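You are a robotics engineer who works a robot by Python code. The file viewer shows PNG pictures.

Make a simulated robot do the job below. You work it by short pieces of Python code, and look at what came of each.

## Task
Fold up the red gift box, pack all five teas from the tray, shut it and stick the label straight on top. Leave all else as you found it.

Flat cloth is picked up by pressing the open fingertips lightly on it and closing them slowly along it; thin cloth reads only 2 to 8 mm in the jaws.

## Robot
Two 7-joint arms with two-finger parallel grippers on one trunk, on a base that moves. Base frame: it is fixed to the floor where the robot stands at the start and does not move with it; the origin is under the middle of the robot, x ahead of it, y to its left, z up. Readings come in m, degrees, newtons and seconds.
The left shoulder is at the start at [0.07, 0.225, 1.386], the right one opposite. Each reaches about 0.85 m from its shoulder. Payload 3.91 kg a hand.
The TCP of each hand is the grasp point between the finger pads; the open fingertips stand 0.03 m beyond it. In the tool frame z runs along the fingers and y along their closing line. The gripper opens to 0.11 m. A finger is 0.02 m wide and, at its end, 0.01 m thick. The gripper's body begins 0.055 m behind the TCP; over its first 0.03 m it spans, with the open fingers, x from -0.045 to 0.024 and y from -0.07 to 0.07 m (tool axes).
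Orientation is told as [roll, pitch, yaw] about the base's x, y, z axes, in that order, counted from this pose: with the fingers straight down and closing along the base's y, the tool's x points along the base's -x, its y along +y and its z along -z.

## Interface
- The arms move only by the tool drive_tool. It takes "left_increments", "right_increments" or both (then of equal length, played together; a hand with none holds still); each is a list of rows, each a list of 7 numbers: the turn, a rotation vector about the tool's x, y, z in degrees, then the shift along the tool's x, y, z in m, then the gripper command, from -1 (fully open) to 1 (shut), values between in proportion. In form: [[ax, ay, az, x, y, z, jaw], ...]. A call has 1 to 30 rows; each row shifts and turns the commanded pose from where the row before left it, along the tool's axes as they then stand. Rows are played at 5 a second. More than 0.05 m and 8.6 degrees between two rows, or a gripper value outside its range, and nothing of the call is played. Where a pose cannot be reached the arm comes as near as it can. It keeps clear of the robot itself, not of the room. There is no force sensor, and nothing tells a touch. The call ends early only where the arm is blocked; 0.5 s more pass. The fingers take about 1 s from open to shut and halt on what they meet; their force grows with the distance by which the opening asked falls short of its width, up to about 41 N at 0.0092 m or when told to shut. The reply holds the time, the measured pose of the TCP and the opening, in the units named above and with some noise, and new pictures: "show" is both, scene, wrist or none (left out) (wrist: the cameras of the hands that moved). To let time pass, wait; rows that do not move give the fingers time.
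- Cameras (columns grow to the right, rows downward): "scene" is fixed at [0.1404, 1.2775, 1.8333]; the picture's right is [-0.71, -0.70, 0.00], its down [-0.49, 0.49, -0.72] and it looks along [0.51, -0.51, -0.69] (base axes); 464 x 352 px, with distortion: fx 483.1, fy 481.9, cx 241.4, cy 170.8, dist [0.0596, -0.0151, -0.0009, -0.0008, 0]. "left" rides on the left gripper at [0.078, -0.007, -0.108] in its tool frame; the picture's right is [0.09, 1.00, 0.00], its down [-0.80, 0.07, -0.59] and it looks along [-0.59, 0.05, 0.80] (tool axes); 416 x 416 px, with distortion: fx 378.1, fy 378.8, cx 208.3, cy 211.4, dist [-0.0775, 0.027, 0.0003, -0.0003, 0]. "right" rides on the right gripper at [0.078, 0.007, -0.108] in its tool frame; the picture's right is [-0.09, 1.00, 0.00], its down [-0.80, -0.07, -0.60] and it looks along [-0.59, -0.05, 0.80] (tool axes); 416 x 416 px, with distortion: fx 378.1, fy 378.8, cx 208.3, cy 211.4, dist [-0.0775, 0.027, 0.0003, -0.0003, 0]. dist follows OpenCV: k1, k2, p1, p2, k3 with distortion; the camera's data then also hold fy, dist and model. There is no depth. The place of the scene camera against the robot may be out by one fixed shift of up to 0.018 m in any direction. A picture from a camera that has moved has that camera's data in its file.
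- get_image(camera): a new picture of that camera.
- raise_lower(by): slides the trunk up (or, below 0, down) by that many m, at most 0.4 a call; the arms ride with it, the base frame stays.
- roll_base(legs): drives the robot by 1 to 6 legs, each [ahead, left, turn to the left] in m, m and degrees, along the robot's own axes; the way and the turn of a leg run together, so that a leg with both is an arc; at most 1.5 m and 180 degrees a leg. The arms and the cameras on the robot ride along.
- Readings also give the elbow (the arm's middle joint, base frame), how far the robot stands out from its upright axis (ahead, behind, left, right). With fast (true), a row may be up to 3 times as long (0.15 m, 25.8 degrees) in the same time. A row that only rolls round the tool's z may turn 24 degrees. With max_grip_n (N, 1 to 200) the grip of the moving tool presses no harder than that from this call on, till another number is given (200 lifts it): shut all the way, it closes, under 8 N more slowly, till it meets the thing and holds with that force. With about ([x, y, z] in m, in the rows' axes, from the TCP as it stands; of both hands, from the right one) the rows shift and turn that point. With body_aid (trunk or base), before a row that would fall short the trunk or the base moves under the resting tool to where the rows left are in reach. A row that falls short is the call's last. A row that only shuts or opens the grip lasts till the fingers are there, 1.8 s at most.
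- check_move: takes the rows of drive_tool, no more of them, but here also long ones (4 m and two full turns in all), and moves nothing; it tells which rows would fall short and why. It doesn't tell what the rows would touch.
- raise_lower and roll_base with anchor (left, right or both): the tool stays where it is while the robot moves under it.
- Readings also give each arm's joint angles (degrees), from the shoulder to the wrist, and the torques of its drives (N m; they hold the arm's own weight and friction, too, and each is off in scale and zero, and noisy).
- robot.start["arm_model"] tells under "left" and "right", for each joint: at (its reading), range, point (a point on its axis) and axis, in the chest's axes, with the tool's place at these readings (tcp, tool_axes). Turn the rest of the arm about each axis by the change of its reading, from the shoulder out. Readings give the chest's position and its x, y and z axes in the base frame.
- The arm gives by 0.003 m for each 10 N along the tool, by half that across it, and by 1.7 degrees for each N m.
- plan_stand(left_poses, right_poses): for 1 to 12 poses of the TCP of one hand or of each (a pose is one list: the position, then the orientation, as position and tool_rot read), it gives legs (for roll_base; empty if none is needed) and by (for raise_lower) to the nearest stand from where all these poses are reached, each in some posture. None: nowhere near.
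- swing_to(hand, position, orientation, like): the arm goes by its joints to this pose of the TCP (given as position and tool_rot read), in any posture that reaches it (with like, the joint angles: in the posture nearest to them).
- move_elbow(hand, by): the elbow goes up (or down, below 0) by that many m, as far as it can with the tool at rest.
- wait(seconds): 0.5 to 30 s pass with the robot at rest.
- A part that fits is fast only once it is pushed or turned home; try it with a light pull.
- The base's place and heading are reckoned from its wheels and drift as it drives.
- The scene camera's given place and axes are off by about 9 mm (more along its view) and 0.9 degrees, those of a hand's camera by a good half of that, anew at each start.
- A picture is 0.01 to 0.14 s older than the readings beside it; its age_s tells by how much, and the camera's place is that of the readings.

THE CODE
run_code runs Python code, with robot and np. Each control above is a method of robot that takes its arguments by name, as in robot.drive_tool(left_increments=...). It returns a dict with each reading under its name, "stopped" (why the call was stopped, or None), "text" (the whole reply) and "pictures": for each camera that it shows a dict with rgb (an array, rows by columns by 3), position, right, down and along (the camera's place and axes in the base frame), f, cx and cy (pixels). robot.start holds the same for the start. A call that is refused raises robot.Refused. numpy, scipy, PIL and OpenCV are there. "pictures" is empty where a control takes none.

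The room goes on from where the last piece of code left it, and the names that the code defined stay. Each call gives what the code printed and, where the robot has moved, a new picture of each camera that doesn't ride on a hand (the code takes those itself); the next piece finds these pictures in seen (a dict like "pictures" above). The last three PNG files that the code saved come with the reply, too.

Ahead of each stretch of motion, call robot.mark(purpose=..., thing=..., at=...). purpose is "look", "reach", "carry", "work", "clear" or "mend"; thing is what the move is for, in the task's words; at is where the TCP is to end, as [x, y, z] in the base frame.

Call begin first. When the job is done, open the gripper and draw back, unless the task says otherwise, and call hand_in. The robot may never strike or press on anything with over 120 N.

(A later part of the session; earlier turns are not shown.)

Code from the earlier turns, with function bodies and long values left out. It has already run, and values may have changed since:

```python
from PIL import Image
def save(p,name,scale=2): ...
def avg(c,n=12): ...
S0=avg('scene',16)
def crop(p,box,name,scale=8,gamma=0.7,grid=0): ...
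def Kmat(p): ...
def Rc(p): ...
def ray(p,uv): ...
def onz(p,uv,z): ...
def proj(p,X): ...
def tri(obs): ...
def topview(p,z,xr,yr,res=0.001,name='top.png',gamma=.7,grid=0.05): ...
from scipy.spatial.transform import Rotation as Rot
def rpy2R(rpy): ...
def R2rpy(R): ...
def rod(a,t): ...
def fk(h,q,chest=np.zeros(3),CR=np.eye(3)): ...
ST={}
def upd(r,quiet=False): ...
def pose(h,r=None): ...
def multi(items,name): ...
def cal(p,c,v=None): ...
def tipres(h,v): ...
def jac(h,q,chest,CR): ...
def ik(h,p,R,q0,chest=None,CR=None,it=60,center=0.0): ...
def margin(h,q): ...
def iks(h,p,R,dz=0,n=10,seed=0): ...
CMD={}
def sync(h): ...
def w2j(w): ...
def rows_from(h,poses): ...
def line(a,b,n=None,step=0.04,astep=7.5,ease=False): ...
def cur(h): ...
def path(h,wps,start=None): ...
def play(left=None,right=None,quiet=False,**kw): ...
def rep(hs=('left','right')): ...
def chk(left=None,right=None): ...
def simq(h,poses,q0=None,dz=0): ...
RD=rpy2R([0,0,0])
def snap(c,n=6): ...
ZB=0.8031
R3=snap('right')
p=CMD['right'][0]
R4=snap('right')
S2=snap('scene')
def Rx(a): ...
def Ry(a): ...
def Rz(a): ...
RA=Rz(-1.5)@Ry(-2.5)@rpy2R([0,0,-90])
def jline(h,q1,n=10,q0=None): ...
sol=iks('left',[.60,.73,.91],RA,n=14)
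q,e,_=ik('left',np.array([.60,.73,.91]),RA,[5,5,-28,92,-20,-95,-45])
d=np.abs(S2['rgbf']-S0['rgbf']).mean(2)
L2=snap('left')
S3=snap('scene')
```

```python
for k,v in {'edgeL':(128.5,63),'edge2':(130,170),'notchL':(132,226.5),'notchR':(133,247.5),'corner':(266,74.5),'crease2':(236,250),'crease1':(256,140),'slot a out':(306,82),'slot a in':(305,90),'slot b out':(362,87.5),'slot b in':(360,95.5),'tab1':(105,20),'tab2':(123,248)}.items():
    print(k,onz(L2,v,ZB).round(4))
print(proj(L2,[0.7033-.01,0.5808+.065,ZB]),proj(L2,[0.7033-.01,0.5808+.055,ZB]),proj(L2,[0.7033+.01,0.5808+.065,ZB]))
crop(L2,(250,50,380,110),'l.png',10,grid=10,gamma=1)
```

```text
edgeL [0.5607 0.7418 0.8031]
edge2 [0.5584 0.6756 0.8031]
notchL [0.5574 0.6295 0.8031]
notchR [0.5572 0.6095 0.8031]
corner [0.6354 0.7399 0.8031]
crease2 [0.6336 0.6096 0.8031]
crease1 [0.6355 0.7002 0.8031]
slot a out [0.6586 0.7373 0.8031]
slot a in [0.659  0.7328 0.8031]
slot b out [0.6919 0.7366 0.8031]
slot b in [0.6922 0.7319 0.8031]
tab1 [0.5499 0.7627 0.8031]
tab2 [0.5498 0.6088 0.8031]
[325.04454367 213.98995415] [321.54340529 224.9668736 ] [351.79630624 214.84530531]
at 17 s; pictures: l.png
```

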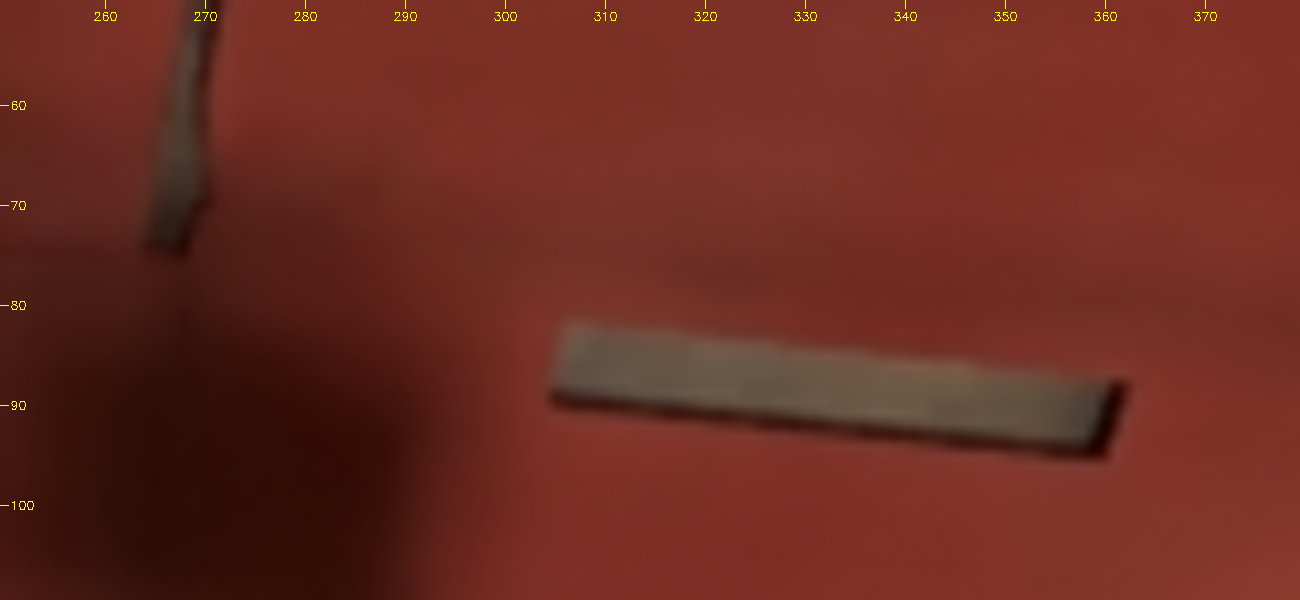

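```python
def at_tip(pt,R,off): return np.array(pt,float)-R@np.array(off,float)
def tip(h,off): 
    p,R=pose(h);return p+R@np.array(off,float)
CMD['left']=(np.array([.60,.725,.90]),RA)
offN=[0,-.055,.03]
play(left=path('left',[(at_tip([.5555,.712,.808],RA,offN),RA,-1,dict(step=.025))]))
print(tip('left',offN),ST['left_joint torques'])
play(left=[(at_tip([.5555,.712,.8005],RA,offN),RA,-1)]*2)
print(tip('left',offN),ST['left_joint torques'])
L3=snap('left');crop(L3,(0,60,200,260),'l.png',5,grid=10)
```

```text
t18.9 left [0.6095 0.7105 0.8401] [2.6, -0.1, -91.3] w 0.1098 err mm [ 0.4 -0.1 -0.3] deg [-0.1 -0.1  0.2] q [-7, 8, -25, 94, -18, -81, -48]
[0.55593001 0.711659   0.80763597] [8.39, -3.57, 1.06, 8.88, 0.13, 0.15, -0.09]
t19.6 left [0.6103 0.7107 0.8333] [2.6, -0.1, -91.3] w 0.1098 err mm [1.2 0.1 0.4] deg [-0.1 -0.1  0.2] q [-7, 8, -26, 92, -18, -80, -48]
[0.55673001 0.711859   0.80083597] [7.04, -3.73, 0.78, 7.5, 0.11, 0.23, -0.05]
at 20 s; pictures: scene, l.png
```

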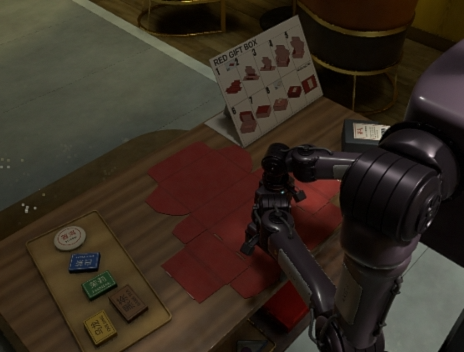

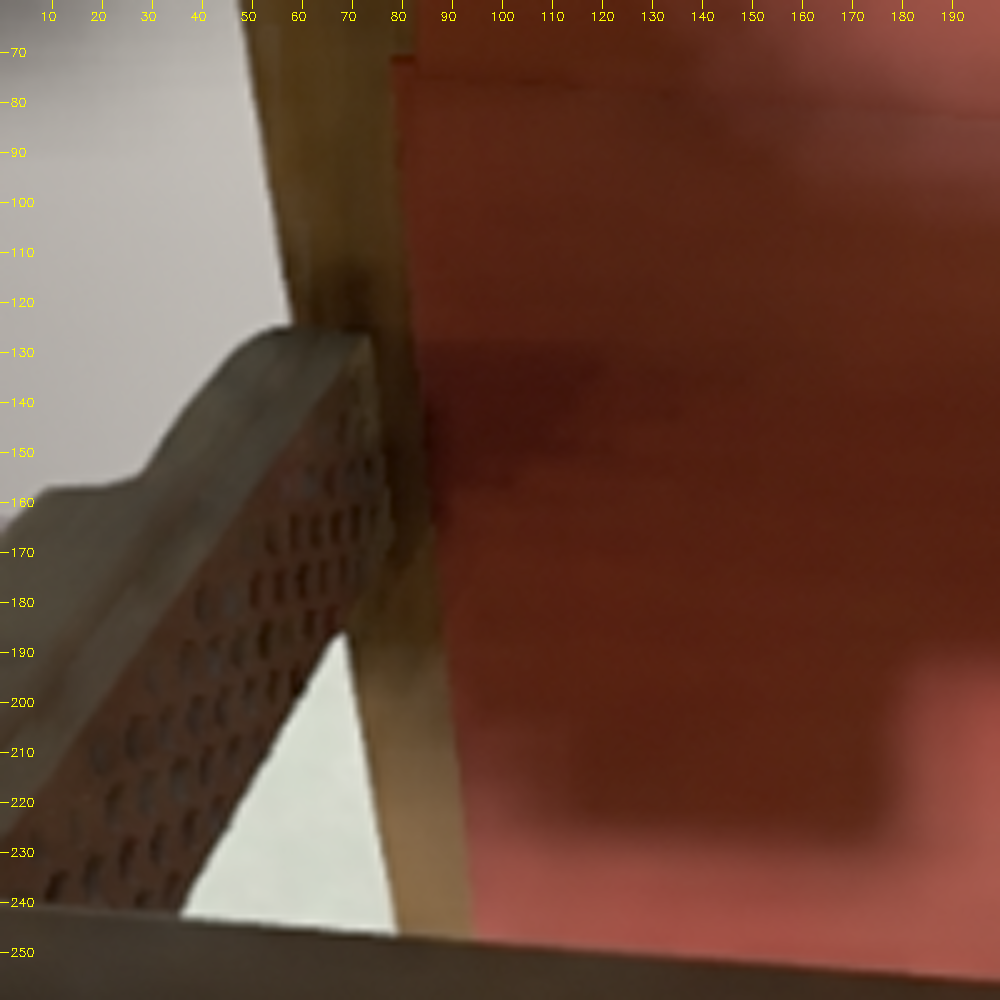

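```python
robot.mark(purpose='work',thing='red gift box (fold the front wall up)',at=[0.71,0.712,0.88])
p,R,_=cur('left')
play(left=[(p,R,w2j(0.07))]*2,max_grip_n=5)
print(tip('left',offN),ST['left_joint torques']);rep(['right'])
L4=snap('left');crop(L4,(0,60,200,260),'l.png',5,grid=10)
```

```text
t25.0 left [0.6072 0.7122 0.8327] [2.0, 0.2, -91.6] w 0.0916 err mm [-1.9  1.6 -0.2] deg [ 0.2  0.5 -0.1] q [-7, 8, -25, 92, -18, -81, -48]
[0.55330462 0.71381683 0.800799  ] [11.66, -3.89, 2.5, 10.26, 0.68, 1.33, -0.01]
t25.0 right [0.7042 0.5797 0.8337] [0.1, -0.2, -0.2] w 0.1097 err mm [ 1.4 -0.3  7.7] deg [ 0.1 -0.2 -0.2] q [10, -5, -24, 71, 1, -81, 24]
at 26 s; pictures: scene, l.png
```

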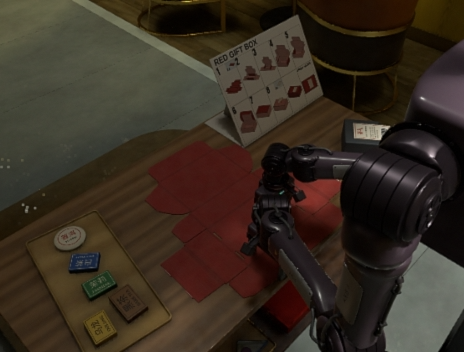

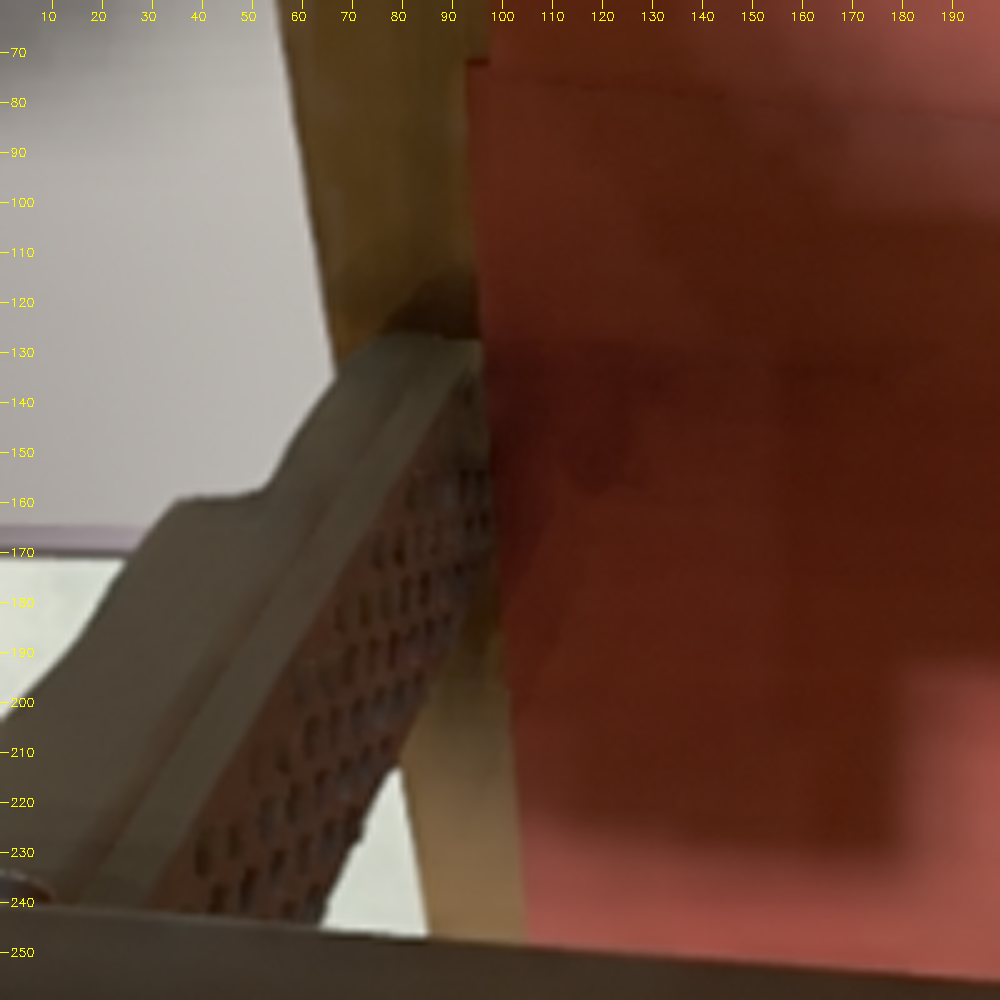

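```python
pA0=CMD['left'][0].copy();LW=0.076
ux=Rz(-1.7)@np.array([1.,0,0])
def arcA(th): 
    t=np.radians(th);return pA0+ux*LW*(1-np.cos(t))+np.array([0,0,LW*np.sin(t)])
play(left=[(arcA(t),RA,w2j(.07)) for t in(3,8,14,21,28,35)],max_grip_n=3)
print(ST['left_joint torques']);rep(['right'])
L5=snap('left');crop(L5,(0,0,416,300),'l.png',3,grid=20)
```

```text
t29.8 left [0.6219 0.7087 0.8759] [2.3, -0.1, -91.6] w 0.0762 err mm [-1.  -1.5 -0.6] deg [-0.1  0.2 -0.1] q [-7, 4, -22, 98, -21, -88, -50]
[7.81, -3.96, 1.13, 8.99, 0.02, 0.05, -0.11]
t29.8 right [0.7047 0.5798 0.8337] [0.1, -0.2, -0.3] w 0.11 err mm [ 1.9 -0.2  7.7] deg [ 0.1 -0.2 -0.3] q [10, -4, -24, 71, 1, -82, 24]
at 30 s; pictures: scene, l.png
```

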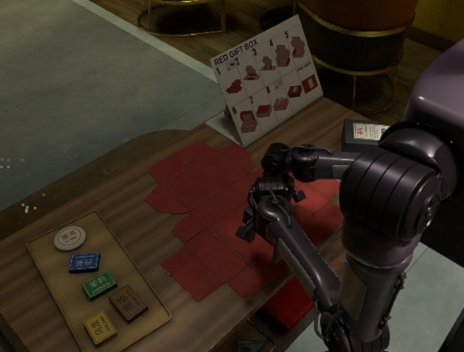

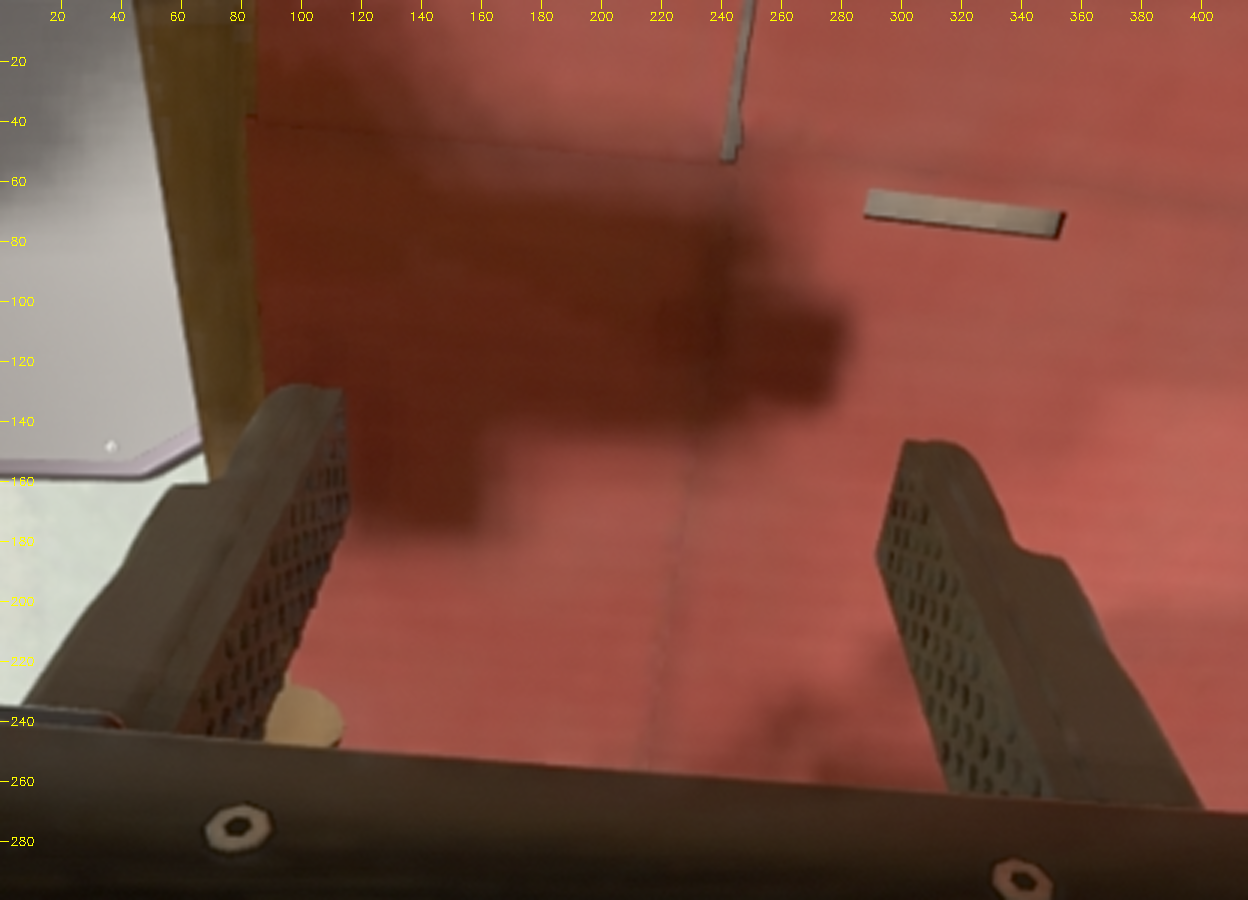

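```python
for k,v in {'edgeL':(82,38),'corner':(242.5,53.5),'slot a in':(288,71.5),'slot b in':(351.5,79.5),'notchL':(89,228)}.items(): print(k,onz(L5,v,ZB).round(4))
RA2=Ry(-30)@rpy2R([0,0,-90]);wA=0.076;offA=[0,-wA/2,.03]
TL=path('left',[(at_tip([.53,.712,.85],Ry(-20)@rpy2R([0,0,-90]),offA),Ry(-20)@rpy2R([0,0,-90]),w2j(wA),dict(n=4)),(at_tip([.497,.712,.825],RA2,offA),RA2,w2j(wA),dict(n=3))])
T2=path('left',[(at_tip([.523,.712,.78],RA2,offA),RA2,w2j(wA),dict(n=2))],start=TL[-1])
p=CMD['right'][0]
TR=path('right',[(p+[0,0,-.004],RD,-1,dict(n=1)),(p+[-.045,0,-.004],Rz(2.3)@RD,-1,dict(n=6))])
chk(left=TL+T2)
robot.mark(purpose='mend',thing='red gift box (slide the front wall over the table edge)',at=[0.66,0.58,0.833])
play(left=TL,right=TR,max_grip_n=200)
print(ST['right_joint torques'])
L6=snap('left');S4=snap('scene');crop(L6,(0,0,416,300),'l.png',3,grid=20)
topview(S4,0.797,(0.45,1.2),(0.2,1.1),0.001,'top.png');
```

```text
edgeL [0.5664 0.743  0.8031]
corner [0.6401 0.74   0.8031]
slot a in [0.6631 0.733  0.8031]
slot b in [0.6957 0.7314 0.8031]
notchL [0.5568 0.6314 0.8031]
every row is in reach
t31.9 left [0.5152 0.712  0.8707] [29.9, 0.1, -90.0] w 0.0762 err mm [0.3 0.  0.7] deg [0.1 0.1 0. ] q [24, 40, -107, 112, 48, -68, -33]
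t31.9 right [0.6636 0.5807 0.833 ] [0.1, -1.2, 2.7] w 0.1101 err mm [ 5.8  0.7 11. ] deg [ 0.2 -1.2  0.4] q [3, -1, -28, 80, 2, -82, 25]
[-3.88, -0.95, -0.68, -2.42, -0.4, -1.46, 0.21]
at 32 s; pictures: scene, l.png, top.png
```

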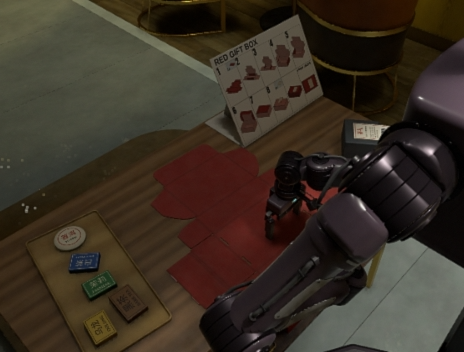

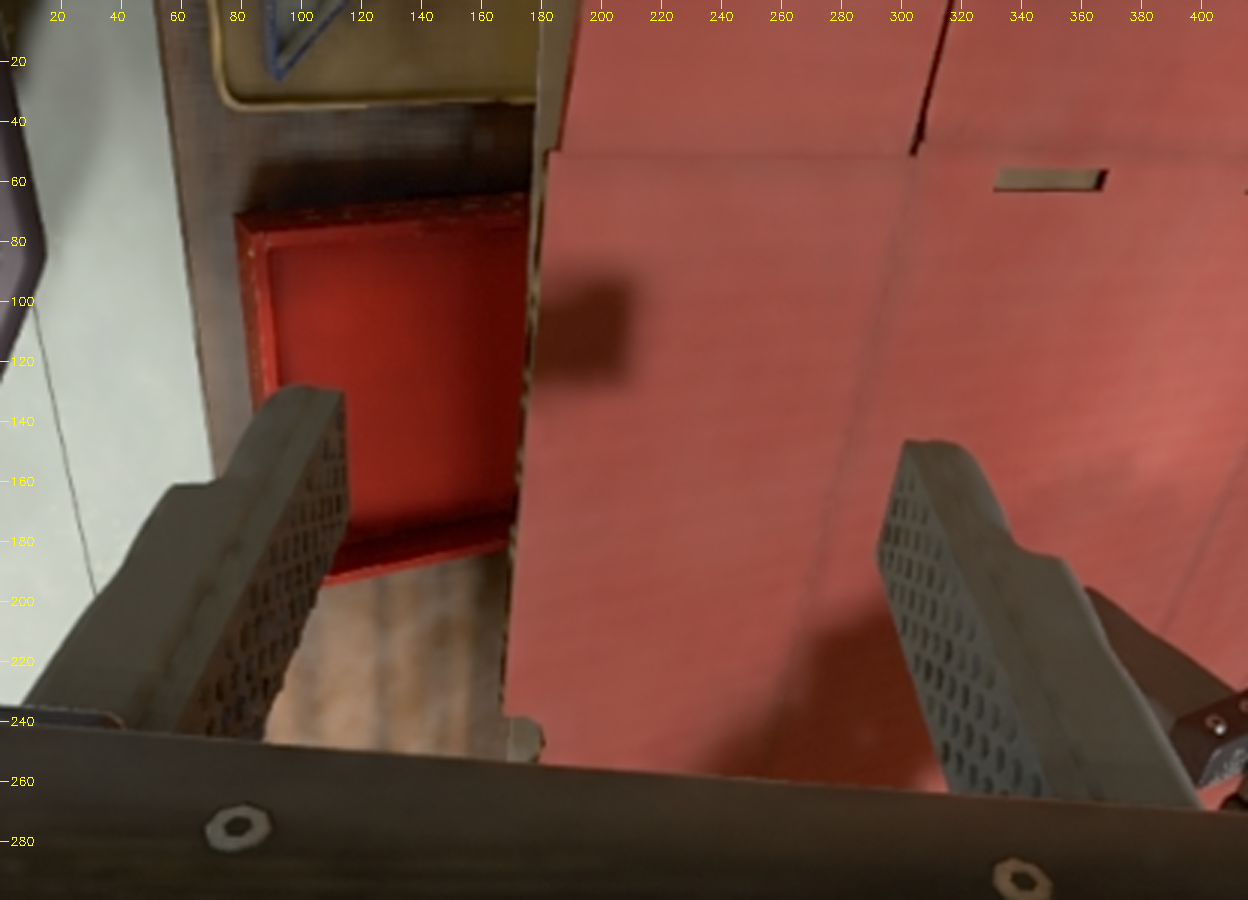

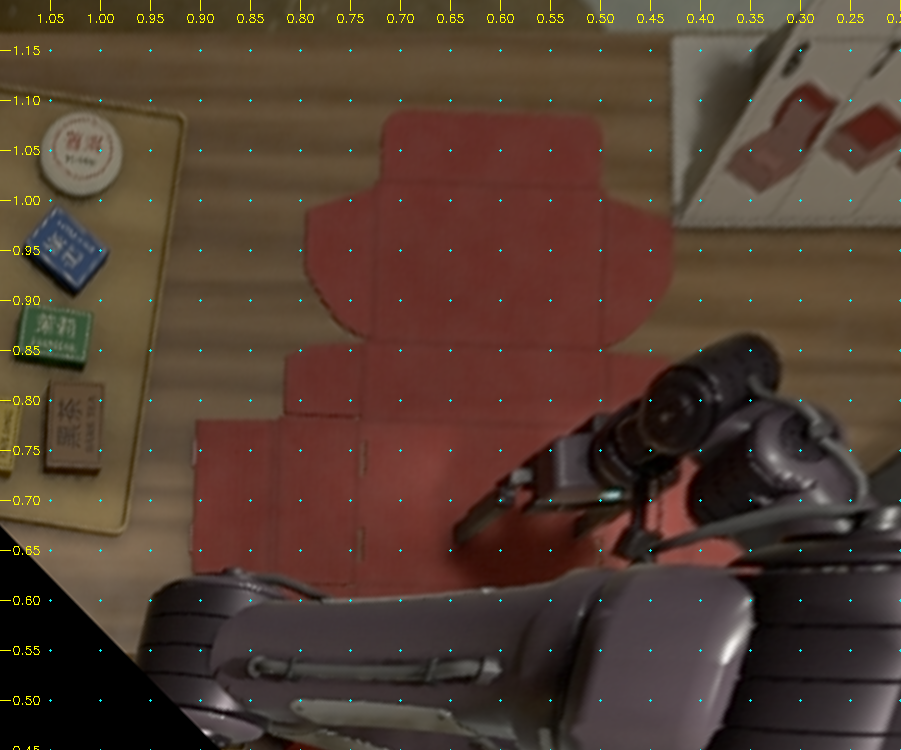

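```python
for k,v in {'edgeL':(182.8,50),'edge2':(175,150),'corner':(304,51.5),'crease':(259,240),'slot a in':(330.7,63.2),'slot b in':(366.5,63.4),'notchL':(167.8,238.5),'right finger':(362,196)}.items(): print(k,onz(L6,v,ZB).round(4))
for z in(0.801,0.771): print(z,onz(L6,[(179.5,10),(177,60)],z).round(4))
print(ST['left_elbow'],ST['stands out'])
```

```text
edgeL [0.5372 0.7428 0.8031]
edge2 [0.5358 0.6922 0.8031]
corner [0.6115 0.7397 0.8031]
crease [0.6097 0.6035 0.8031]
slot a in [0.635  0.7324 0.8031]
slot b in [0.6676 0.7311 0.8031]
notchL [0.5336 0.6314 0.8031]
right finger [0.7191 0.6157 0.8031]
0.801 [[0.5356 0.7592 0.801 ]
 [0.5355 0.7379 0.801 ]]
0.771 [[0.5505 0.7541 0.771 ]
 [0.5504 0.7289 0.771 ]]
[0.3996, 1.0275, 1.1622] [0.469, 0.265, 0.475, 0.285]
at 32 s; pictures: none, as the robot has not moved
```

```python
RA2=Rz(-1.7)@Ry(-30)@rpy2R([0,0,-90]);dA=RA2[:,2];HA=np.array([.611,.712,.802]);ez=np.array([0,0,1.])
def TA(th,s=0.016,L=.0748):
    t=np.radians(th);e=-ux*np.cos(t)+ez*np.sin(t);n=ux*np.sin(t)+ez*np.cos(t)
    if th<=60: return HA+L*e-0.001*n+s*dA
    return HA+(L-s)*e-0.001*n
def PA(th,d=np.zeros(3)): return (at_tip(TA(th)+d,RA2,offA),RA2,w2j(wA))
robot.mark(purpose='reach',thing='red gift box (under the front wall)',at=[float(x) for x in PA(0)[0]])
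TL=path('left',[(*PA(0,-.022*ux+.012*ez),dict(n=2)),(*PA(0,-.006*ux-.002*ez),dict(n=2))])
p=CMD['right'][0]
play(left=TL,right=[(p+[.0052,0,.004],Rz(2.3)@RD,-1)])
robot.mark(purpose='work',thing='red gift box (fold the front wall up)',at=[float(x) for x in PA(110)[0]])
TL=[PA(t) for t in(0,6,14,24,35,47,60)]
chk(left=TL+[PA(t) for t in(75,90,100,110)])
play(left=TL);print(ST['left_joint torques'],ST['left_elbow'])
L7=snap('left');crop(L7,(0,0,416,300),'l.png',3,grid=20)
```

```text
t33.1 left [0.5588 0.7147 0.83  ] [29.8, -0.1, -91.4] w 0.0762 err mm [ 2.7  1.1 -0.1] deg [-0.1  0.2  0.3] q [18, 39, -92, 103, 27, -60, -25]
t33.1 right [0.664  0.5808 0.833 ] [-0.1, -0.5, 2.5] w 0.1101 err mm [1.  0.8 7. ] deg [-0.1 -0.5  0.2] q [3, -2, -27, 80, 1, -82, 24]
every row is in reach
t34.9 left [0.5964 0.7139 0.898 ] [29.5, 0.1, -91.7] w 0.0763 err mm [-2.2  1.5  0.6] deg [0.1 0.5 0. ] q [16, 43, -76, 113, 12, -68, -23]
[10.7, 0.42, 6.36, 8.54, 1.45, 0.67, -0.1] [0.3733, 1.0369, 1.1592]
at 35 s; pictures: scene, l.png
```

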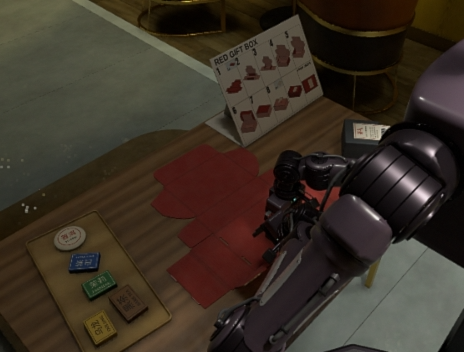

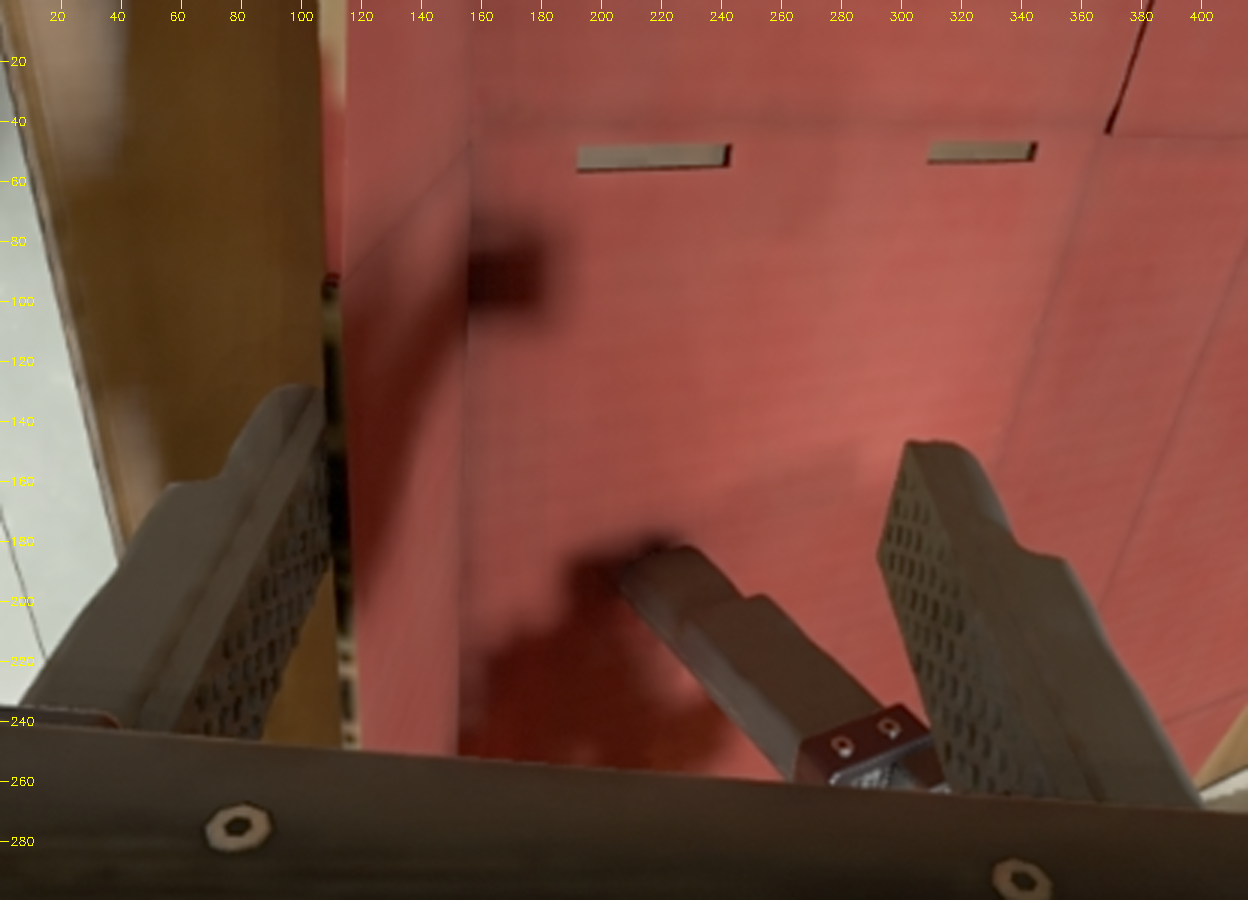

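```python
for k,v in {'crease1':(156,50),'crease2':(152.5,240),'slot a in':(192,57.5),'slot b in':(242.5,55.3),'slot2 b in':(343.5,53.3),'bear':(369,44),'finger':(204,193)}.items(): print(k,onz(L7,v,ZB).round(4))
print(proj(L7,[[.664-.01,.5808+.055,ZB],[.664-.01,.5808+.065,ZB],[.664+.01,.5808+.065,ZB]]))
def wall_angle(p,uv,H,axis,e0,L):
    # angle of a panel whose free edge (radius L about hinge H, along axis) is seen at pixel uv
    d=ray(p,uv);o=p['position']-H;n0=ez
    A=np.array([e0,n0]);d2=A@d;o2=A@o
    a=d2@d2;b=2*o2@d2;c=o2@o2-L*L;D=b*b-4*a*c
    if D<0: return None
    return [round(float(np.degrees(np.arctan2(*(o2+t*d2)[::-1]))),1) for t in((-b-np.sqrt(D))/2/a,(-b+np.sqrt(D))/2/a)]
rep();print(ST['right_joint torques'])
crop(L7,(90,70,170,260),'l.png',6,grid=10)
```

```text
crease1 [0.6169 0.7371 0.8031]
crease2 [0.6122 0.6081 0.8031]
slot a in [0.638  0.7316 0.8031]
slot b in [0.6713 0.7304 0.8031]
slot2 b in [0.7565 0.7265 0.8031]
bear [0.7806 0.7318 0.8031]
finger [0.652  0.6375 0.8031]
[[206.37726217 194.30026755]
 [207.29452408 182.52074474]
 [231.58668548 176.4104114 ]]
t34.9 left [0.5964 0.7139 0.898 ] [29.5, 0.1, -91.7] w 0.0763 err mm [-2.2  1.5  0.6] deg [0.1 0.5 0. ] q [16, 43, -76, 113, 12, -68, -23]
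t34.9 right [0.6664 0.5813 0.8324] [0.1, -0.5, 2.4] w 0.1101 err mm [3.4 1.3 6.4] deg [ 0.1 -0.5  0.1] q [3, -2, -27, 79, 1, -82, 24]
[1.12, -1.01, 0.66, 1.42, 0.0, -0.2, 0.06]
at 35 s; pictures: l.png
```

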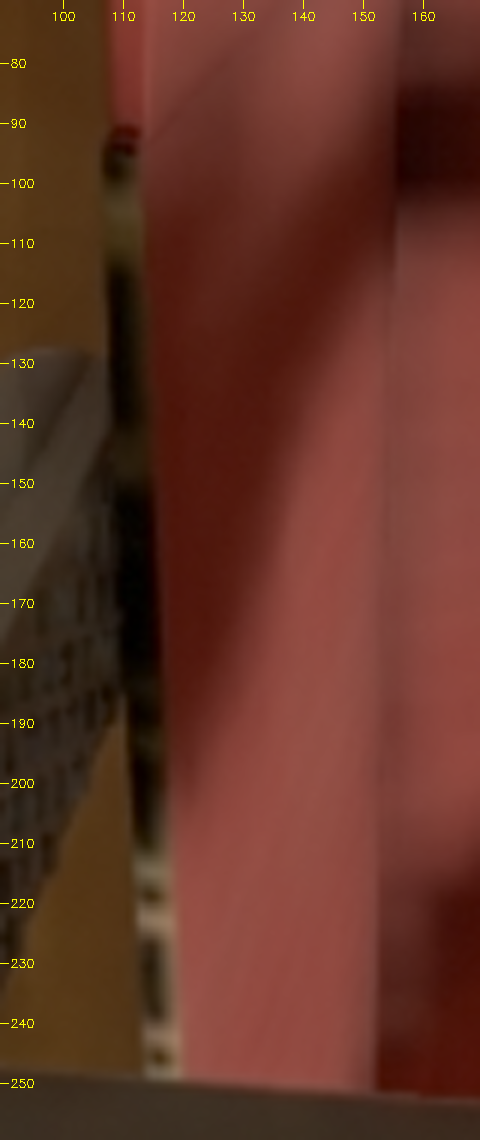

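```python
HA=np.array([.6155,.712,.802]);ux=Rz(-2.2)@np.array([1.,0,0])
p,R,j=cur('right')
play(left=[PA(t) for t in(66,77,88,98,106,112,114)],right=[(p+[0,0,-.002],R,j)]);print(ST['left_joint torques'])
L8=snap('left')
robot.mark(purpose='clear',thing='red gift box (front wall)',at=[float(x) for x in PA(60)[0]])
play(left=[PA(t) for t in(105,92,78,64,55)]);print(ST['left_joint torques'])
L9=snap('left');multi([(L8,(0,0,416,300),2,.7),(L9,(0,0,416,300),2,.7)],'l.png')
```

```text
t36.5 left [0.6552 0.7113 0.9004] [29.4, -0.1, -91.6] w 0.0762 err mm [-1.2  0.7 -0.7] deg [-0.1  0.6  0.1] q [12, 36, -60, 107, -3, -66, -23]
t36.5 right [0.6664 0.5813 0.8323] [0.1, -0.5, 2.4] w 0.1101 err mm [3.4 1.3 8.3] deg [ 0.1 -0.5  0.1] q [3, -2, -27, 79, 1, -82, 24]
[11.52, -0.07, 6.0, 6.89, 1.16, 0.6, -0.09]
t38.0 left [0.599  0.7129 0.8934] [30.1, -0.1, -91.5] w 0.0762 err mm [ 1.3 -0.  -0.4] deg [-0.1 -0.1  0.2] q [16, 42, -78, 112, 13, -67, -23]
[7.93, 0.71, 4.35, 8.09, 0.78, 0.25, -0.1]
at 38 s; pictures: scene, _t.png, l.png
```

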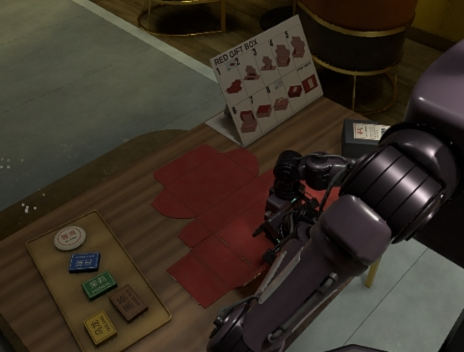

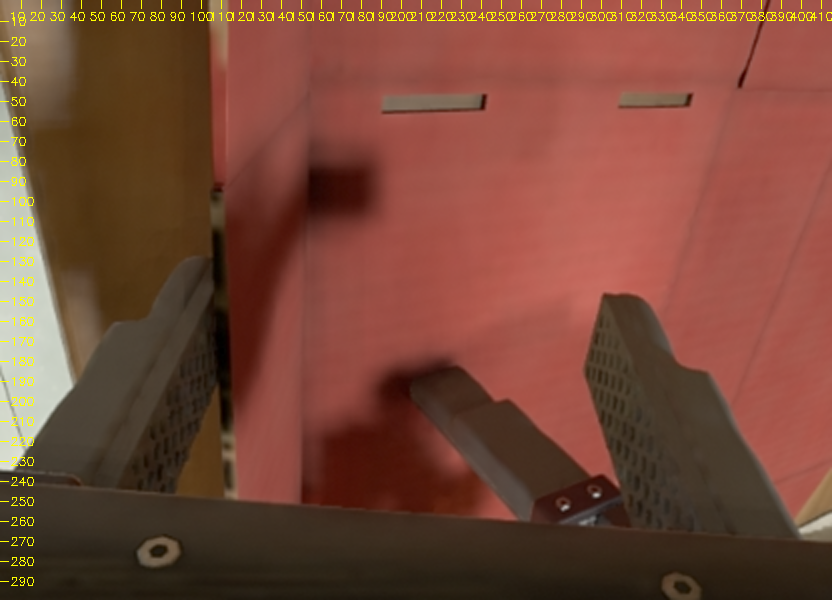

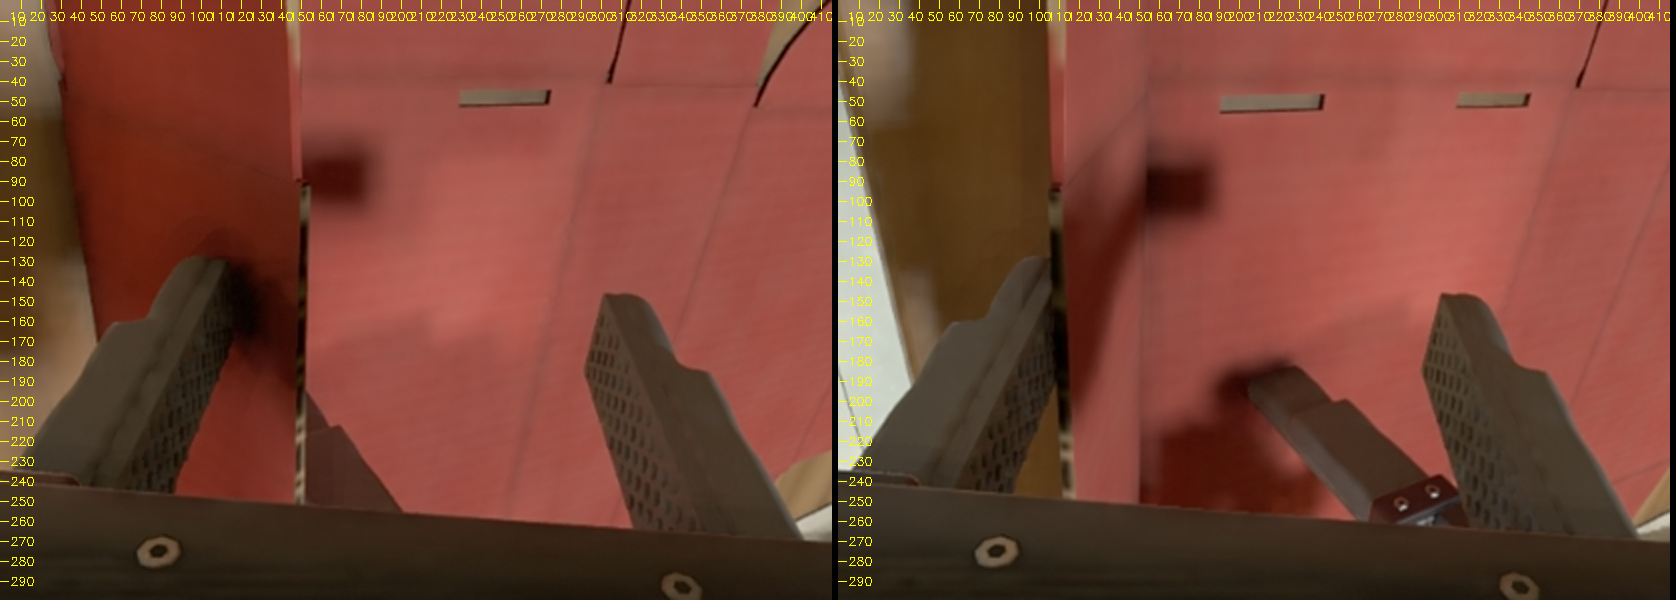

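```python
print(wall_angle(L8,(149.5,150),HA,None,-ux,.0748),wall_angle(L9,(109.5,150),HA,None,-ux,.0748),wall_angle(L7,(112,150),HA,None,-ux,.0748))
play(left=[PA(t,-ux*d) for t,d in((48,.002),(40,.005),(33,.008))]);print(ST['left_joint torques'])
L10=snap('left');crop(L10,(0,0,416,300),'l.png',3,grid=20)
```

```text
[115.1, -160.3] [55.2, -88.1] [55.3, -87.8]
t39.7 left [0.57   0.7134 0.8736] [29.9, 0.0, -91.5] w 0.0761 err mm [-0.2 -0.6  0.6] deg [0.  0.1 0.2] q [19, 42, -88, 111, 23, -65, -25]
[7.59, 0.49, 3.94, 7.16, 0.77, 0.16, -0.06]
at 40 s; pictures: scene, l.png
```

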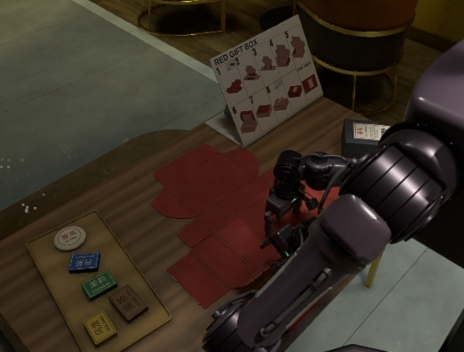

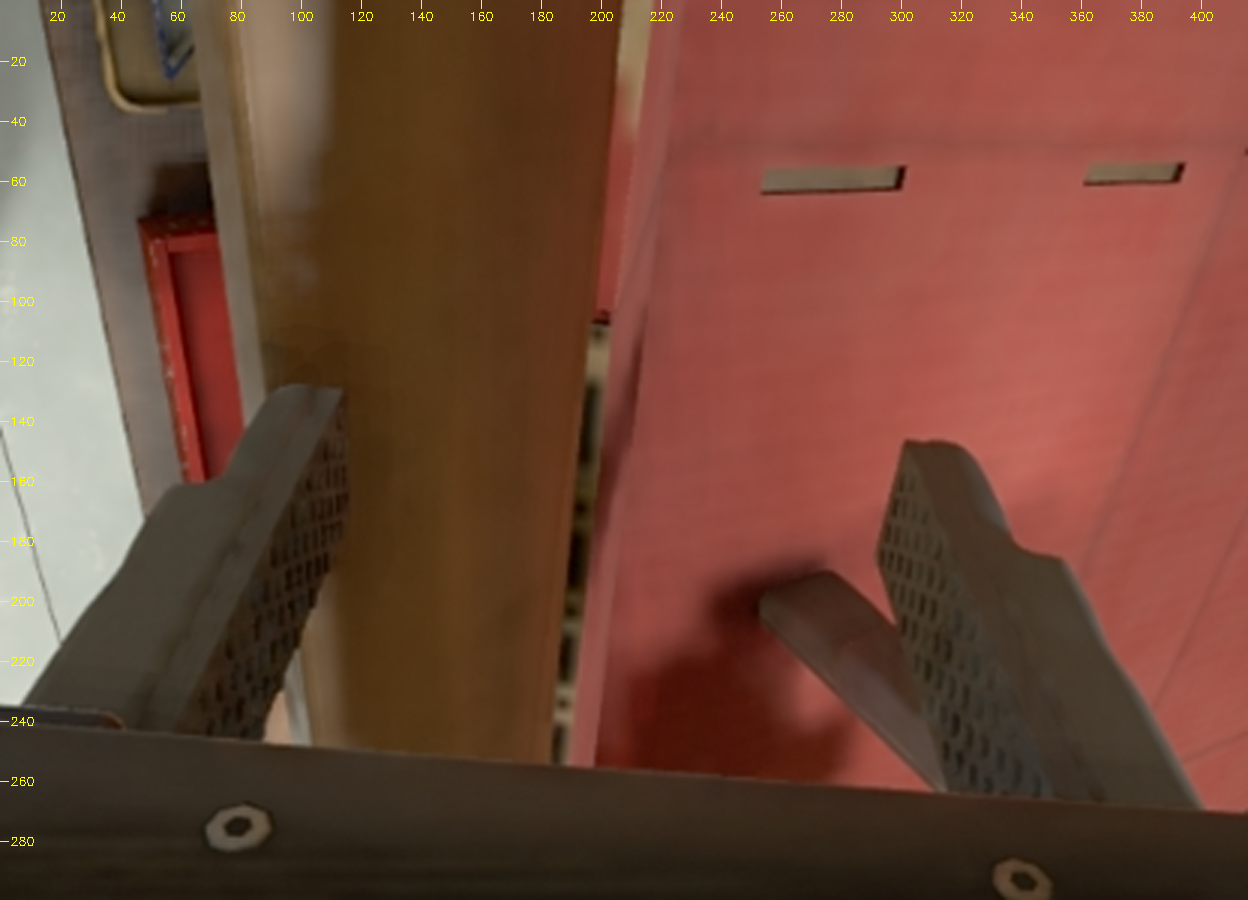

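```python
print(wall_angle(L10,(196,150),HA,None,-ux,.0748),wall_angle(L10,(188,240),HA-[.002,0,0],None,-ux,.0748))
def wrench(h,st,tau0=None):
    q=np.array(st[h+'_joint angles']);p,R,J,pts=jac(h,q,np.array(st['chest position']),np.array(st['chest axes']).T);return J
for nm,P_ in(('L6',L6),('L7',L7),('L8',L8),('L9',L9),('L10',L10)):
    st=P_['st'];J=wrench('left',st)
    print(nm,st['left_joint torques'],'lever x',J[0].round(2),'lever z',J[2].round(2))
```

```text
[54.8, -116.4] [56.3, -118.2]
L6 [6.95, -0.09, 3.53, 7.56, 0.72, 0.44, -0.16] lever x [ 0.51  0.05  0.43 -0.13  0.11  0.09 -0.  ] lever z [ 0.2  -0.13  0.17  0.28  0.06  0.05 -0.  ]
L7 [10.7, 0.42, 6.36, 8.54, 1.45, 0.67, -0.1] lever x [ 0.49  0.03  0.43 -0.08  0.12  0.06 -0.  ] lever z [ 0.29 -0.13  0.22  0.33  0.07  0.04 -0.  ]
L8 [11.52, -0.07, 6.0, 6.89, 1.16, 0.6, -0.09] lever x [ 0.48  0.02  0.39 -0.04  0.12  0.06 -0.  ] lever z [ 0.35 -0.14  0.23  0.35  0.07  0.04 -0.  ]
L9 [7.93, 0.71, 4.35, 8.09, 0.78, 0.25, -0.1] lever x [ 0.49  0.03  0.43 -0.09  0.12  0.06 -0.  ] lever z [ 0.29 -0.13  0.22  0.33  0.07  0.04 -0.  ]
L10 [7.59, 0.49, 3.94, 7.16, 0.77, 0.16, -0.06] lever x [ 0.51  0.04  0.44 -0.1   0.12  0.06 -0.  ] lever z [ 0.26 -0.13  0.21  0.31  0.07  0.04 -0.  ]
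at 40 s; pictures: none, as the robot has not moved
```

```python
robot.mark(purpose='reach',thing='red gift box (hold the floor further back)',at=[.725,.575,.833])
RH=Rz(-2)@RD
TR=[(np.array([.667,.581,.839]),RD,-1),(np.array([.695,.578,.841]),RH,-1),(np.array([.725,.575,.839]),RH,-1),(np.array([.725,.575,.826]),RH,-1)]
TL=[cur('left'),PA(40,-ux*.005),PA(48,-ux*.002),PA(53)]
play(left=TL,right=TR)
robot.mark(purpose='work',thing='red gift box (crease the front wall)',at=[float(x) for x in PA(151)[0]])
TL=[PA(t) for t in(62,78,95,112,127,140,148,151,151,151)]
chk(left=TL)
play(left=TL);print(ST['left_joint torques'])
L11=snap('left')
robot.mark(purpose='clear',thing='red gift box (front wall)',at=[float(x) for x in PA(75)[0]])
play(left=[PA(t) for t in(143,128,112,97,84,75)]);print(ST['left_joint torques'])
L12=snap('left')
def multi(items,name,grid=20):
    ims=[]
    for p,box,s,g in items:
        crop(p,box,'/tmp/_t.jpg',s,gamma=g,grid=grid); ims.append(np.array(Image.open('/tmp/_t.jpg')))
    H=max(i.shape[0] for i in ims)
    Image.fromarray(np.hstack([np.pad(i,((0,H-i.shape[0]),(0,6),(0,0))) for i in ims])).save(name)
multi([(L11,(0,0,416,300),2,.7),(L12,(0,0,416,300),2,.7)],'l.png')
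```

```text
t41.1 left [0.596  0.7117 0.8924] [29.9, 0.1, -91.5] w 0.0759 err mm [ 0.4 -1.3  0.1] deg [0.1 0.1 0.2] q [17, 42, -79, 112, 14, -67, -23]
t41.1 right [0.7285 0.5733 0.8314] [0.0, -0.2, -2.3] w 0.1101 err mm [ 3.5 -1.7  5.4] deg [-0.  -0.2 -0.3] q [14, -6, -22, 66, 2, -81, 24]
every row is in reach
t43.2 left [0.6809 0.7084 0.8814] [28.9, 0.1, -91.7] w 0.0764 err mm [-3.4 -1.1  5. ] deg [0.1 1.1 0. ] q [14, 31, -58, 99, -7, -63, -23]
[11.2, -0.83, 5.62, 4.29, 1.3, 1.22, 0.11]
t45.5 left [0.6193 0.7103 0.903 ] [30.1, -0.2, -91.5] w 0.0764 err mm [ 2.1 -1.8 -0.5] deg [-0.2 -0.1  0.2] q [14, 40, -71, 112, 6, -68, -23]
[7.96, 0.9, 5.29, 7.67, 0.76, 0.21, -0.09]
at 45 s; pictures: scene, l.png
```

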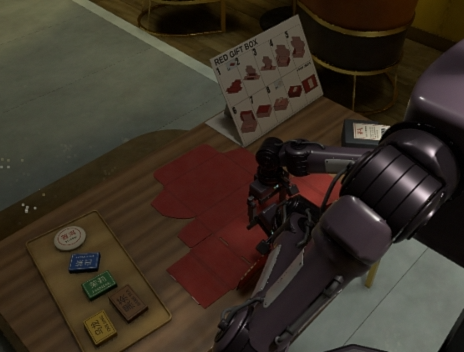

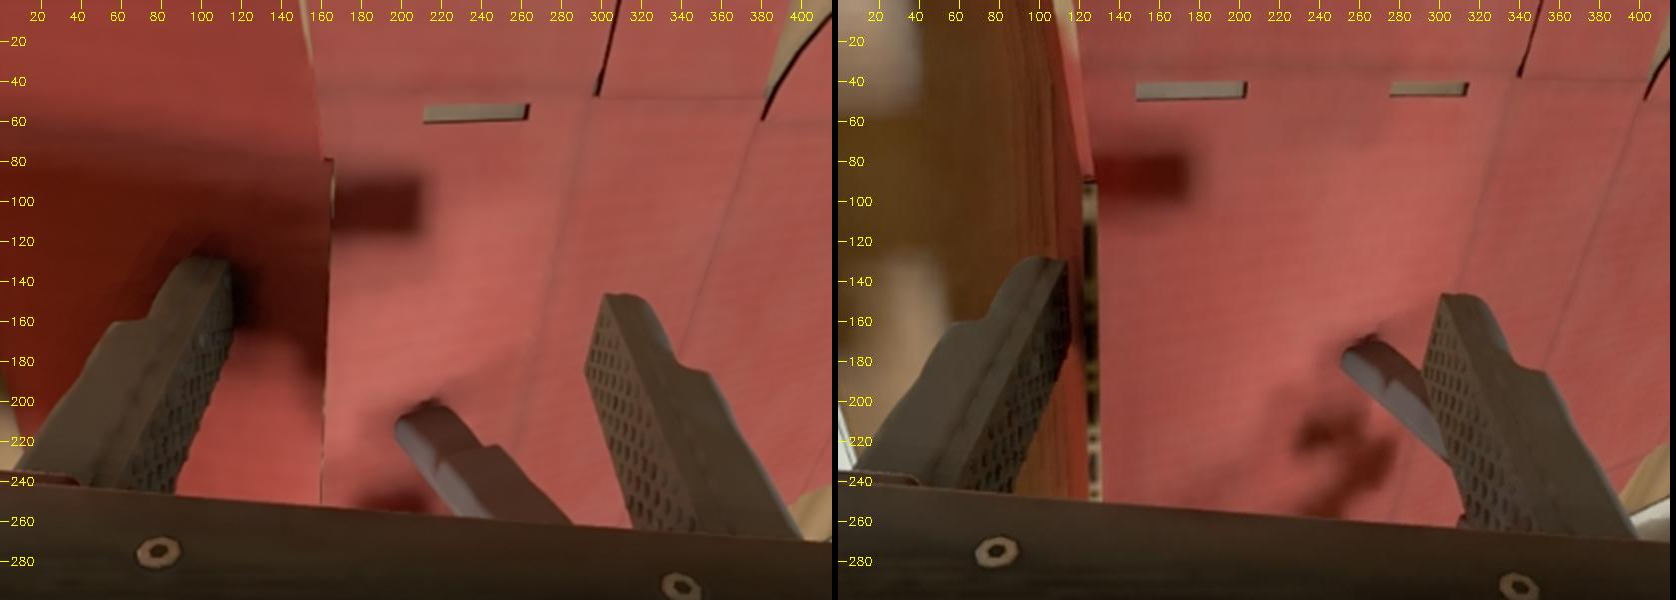

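```python
for P_,pp in((L11,[(211,60.5),(263,59),(298,48)]),(L12,[(149,49.5),(203,48),(313,47),(340,38)])): print(onz(P_,pp,ZB).round(4))
print(wall_angle(L11,(163,150),HA,None,-ux,.0748),wall_angle(L12,(126,150),HA,None,-ux,.0748))
J=wrench('left',L11['st']);print(J[0].round(2),J[2].round(2))
crop(L12,(60,20,200,260),'l.png',5,grid=10)
```

```text
[[0.7236 0.7316 0.8031]
 [0.7565 0.7301 0.8031]
 [0.7803 0.7347 0.8031]]
[[0.6398 0.7341 0.8031]
 [0.6724 0.7328 0.8031]
 [0.7577 0.7288 0.8031]
 [0.7818 0.7338 0.8031]]
None [78.2, -116.6]
[ 0.5   0.03  0.38 -0.02  0.13  0.06 -0.  ] [ 0.37 -0.14  0.22  0.35  0.07  0.04 -0.  ]
at 45 s; pictures: l.png
```

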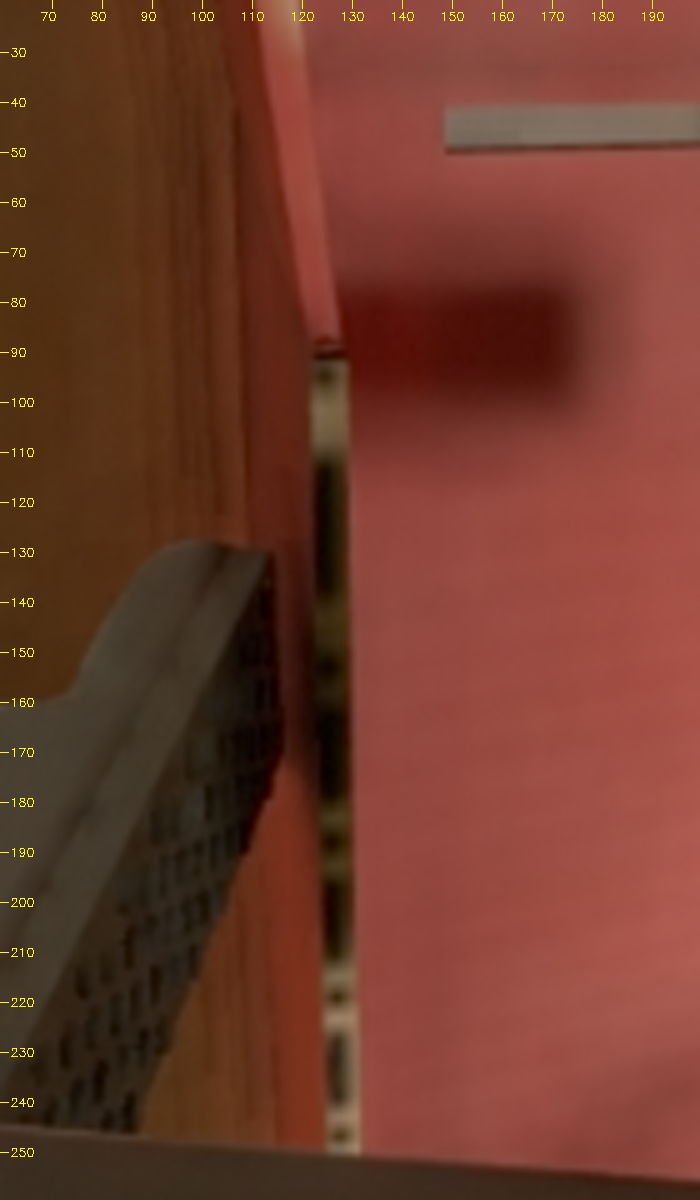

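```python
def slotpics(items,name):
    ims=[]
    for p,(u,v) in items:
        x0=int(np.clip(u-45,0,416-90));y0=int(np.clip(v-20,0,416-40))
        crop(p,(x0,y0,x0+90,y0+40),'/tmp/_t.jpg',7,gamma=.9,grid=10);ims.append(np.array(Image.open('/tmp/_t.jpg')))
    if len(ims)%2: ims.append(ims[0]*0)
    Image.fromarray(np.vstack([np.hstack(ims[i:i+2]) for i in range(0,len(ims),2)])).save(name)
slotpics([(L5,(320,70)),(L6,(350,60)),(L7,(217,52)),(L7,(335,50)),(L10,(278,60)),(L10,(378,58)),(L8,(262,47)),(L11,(250,55)),(L12,(176,45)),(L12,(303,43))],'a.png')
multi([(L7,(190,165,260,225),6,.7),(L10,(240,175,310,235),6,.7),(L12,(240,150,310,210),6,.7)],'b.png',grid=10)
```

```text
at 45 s; pictures: a.png, b.png
```

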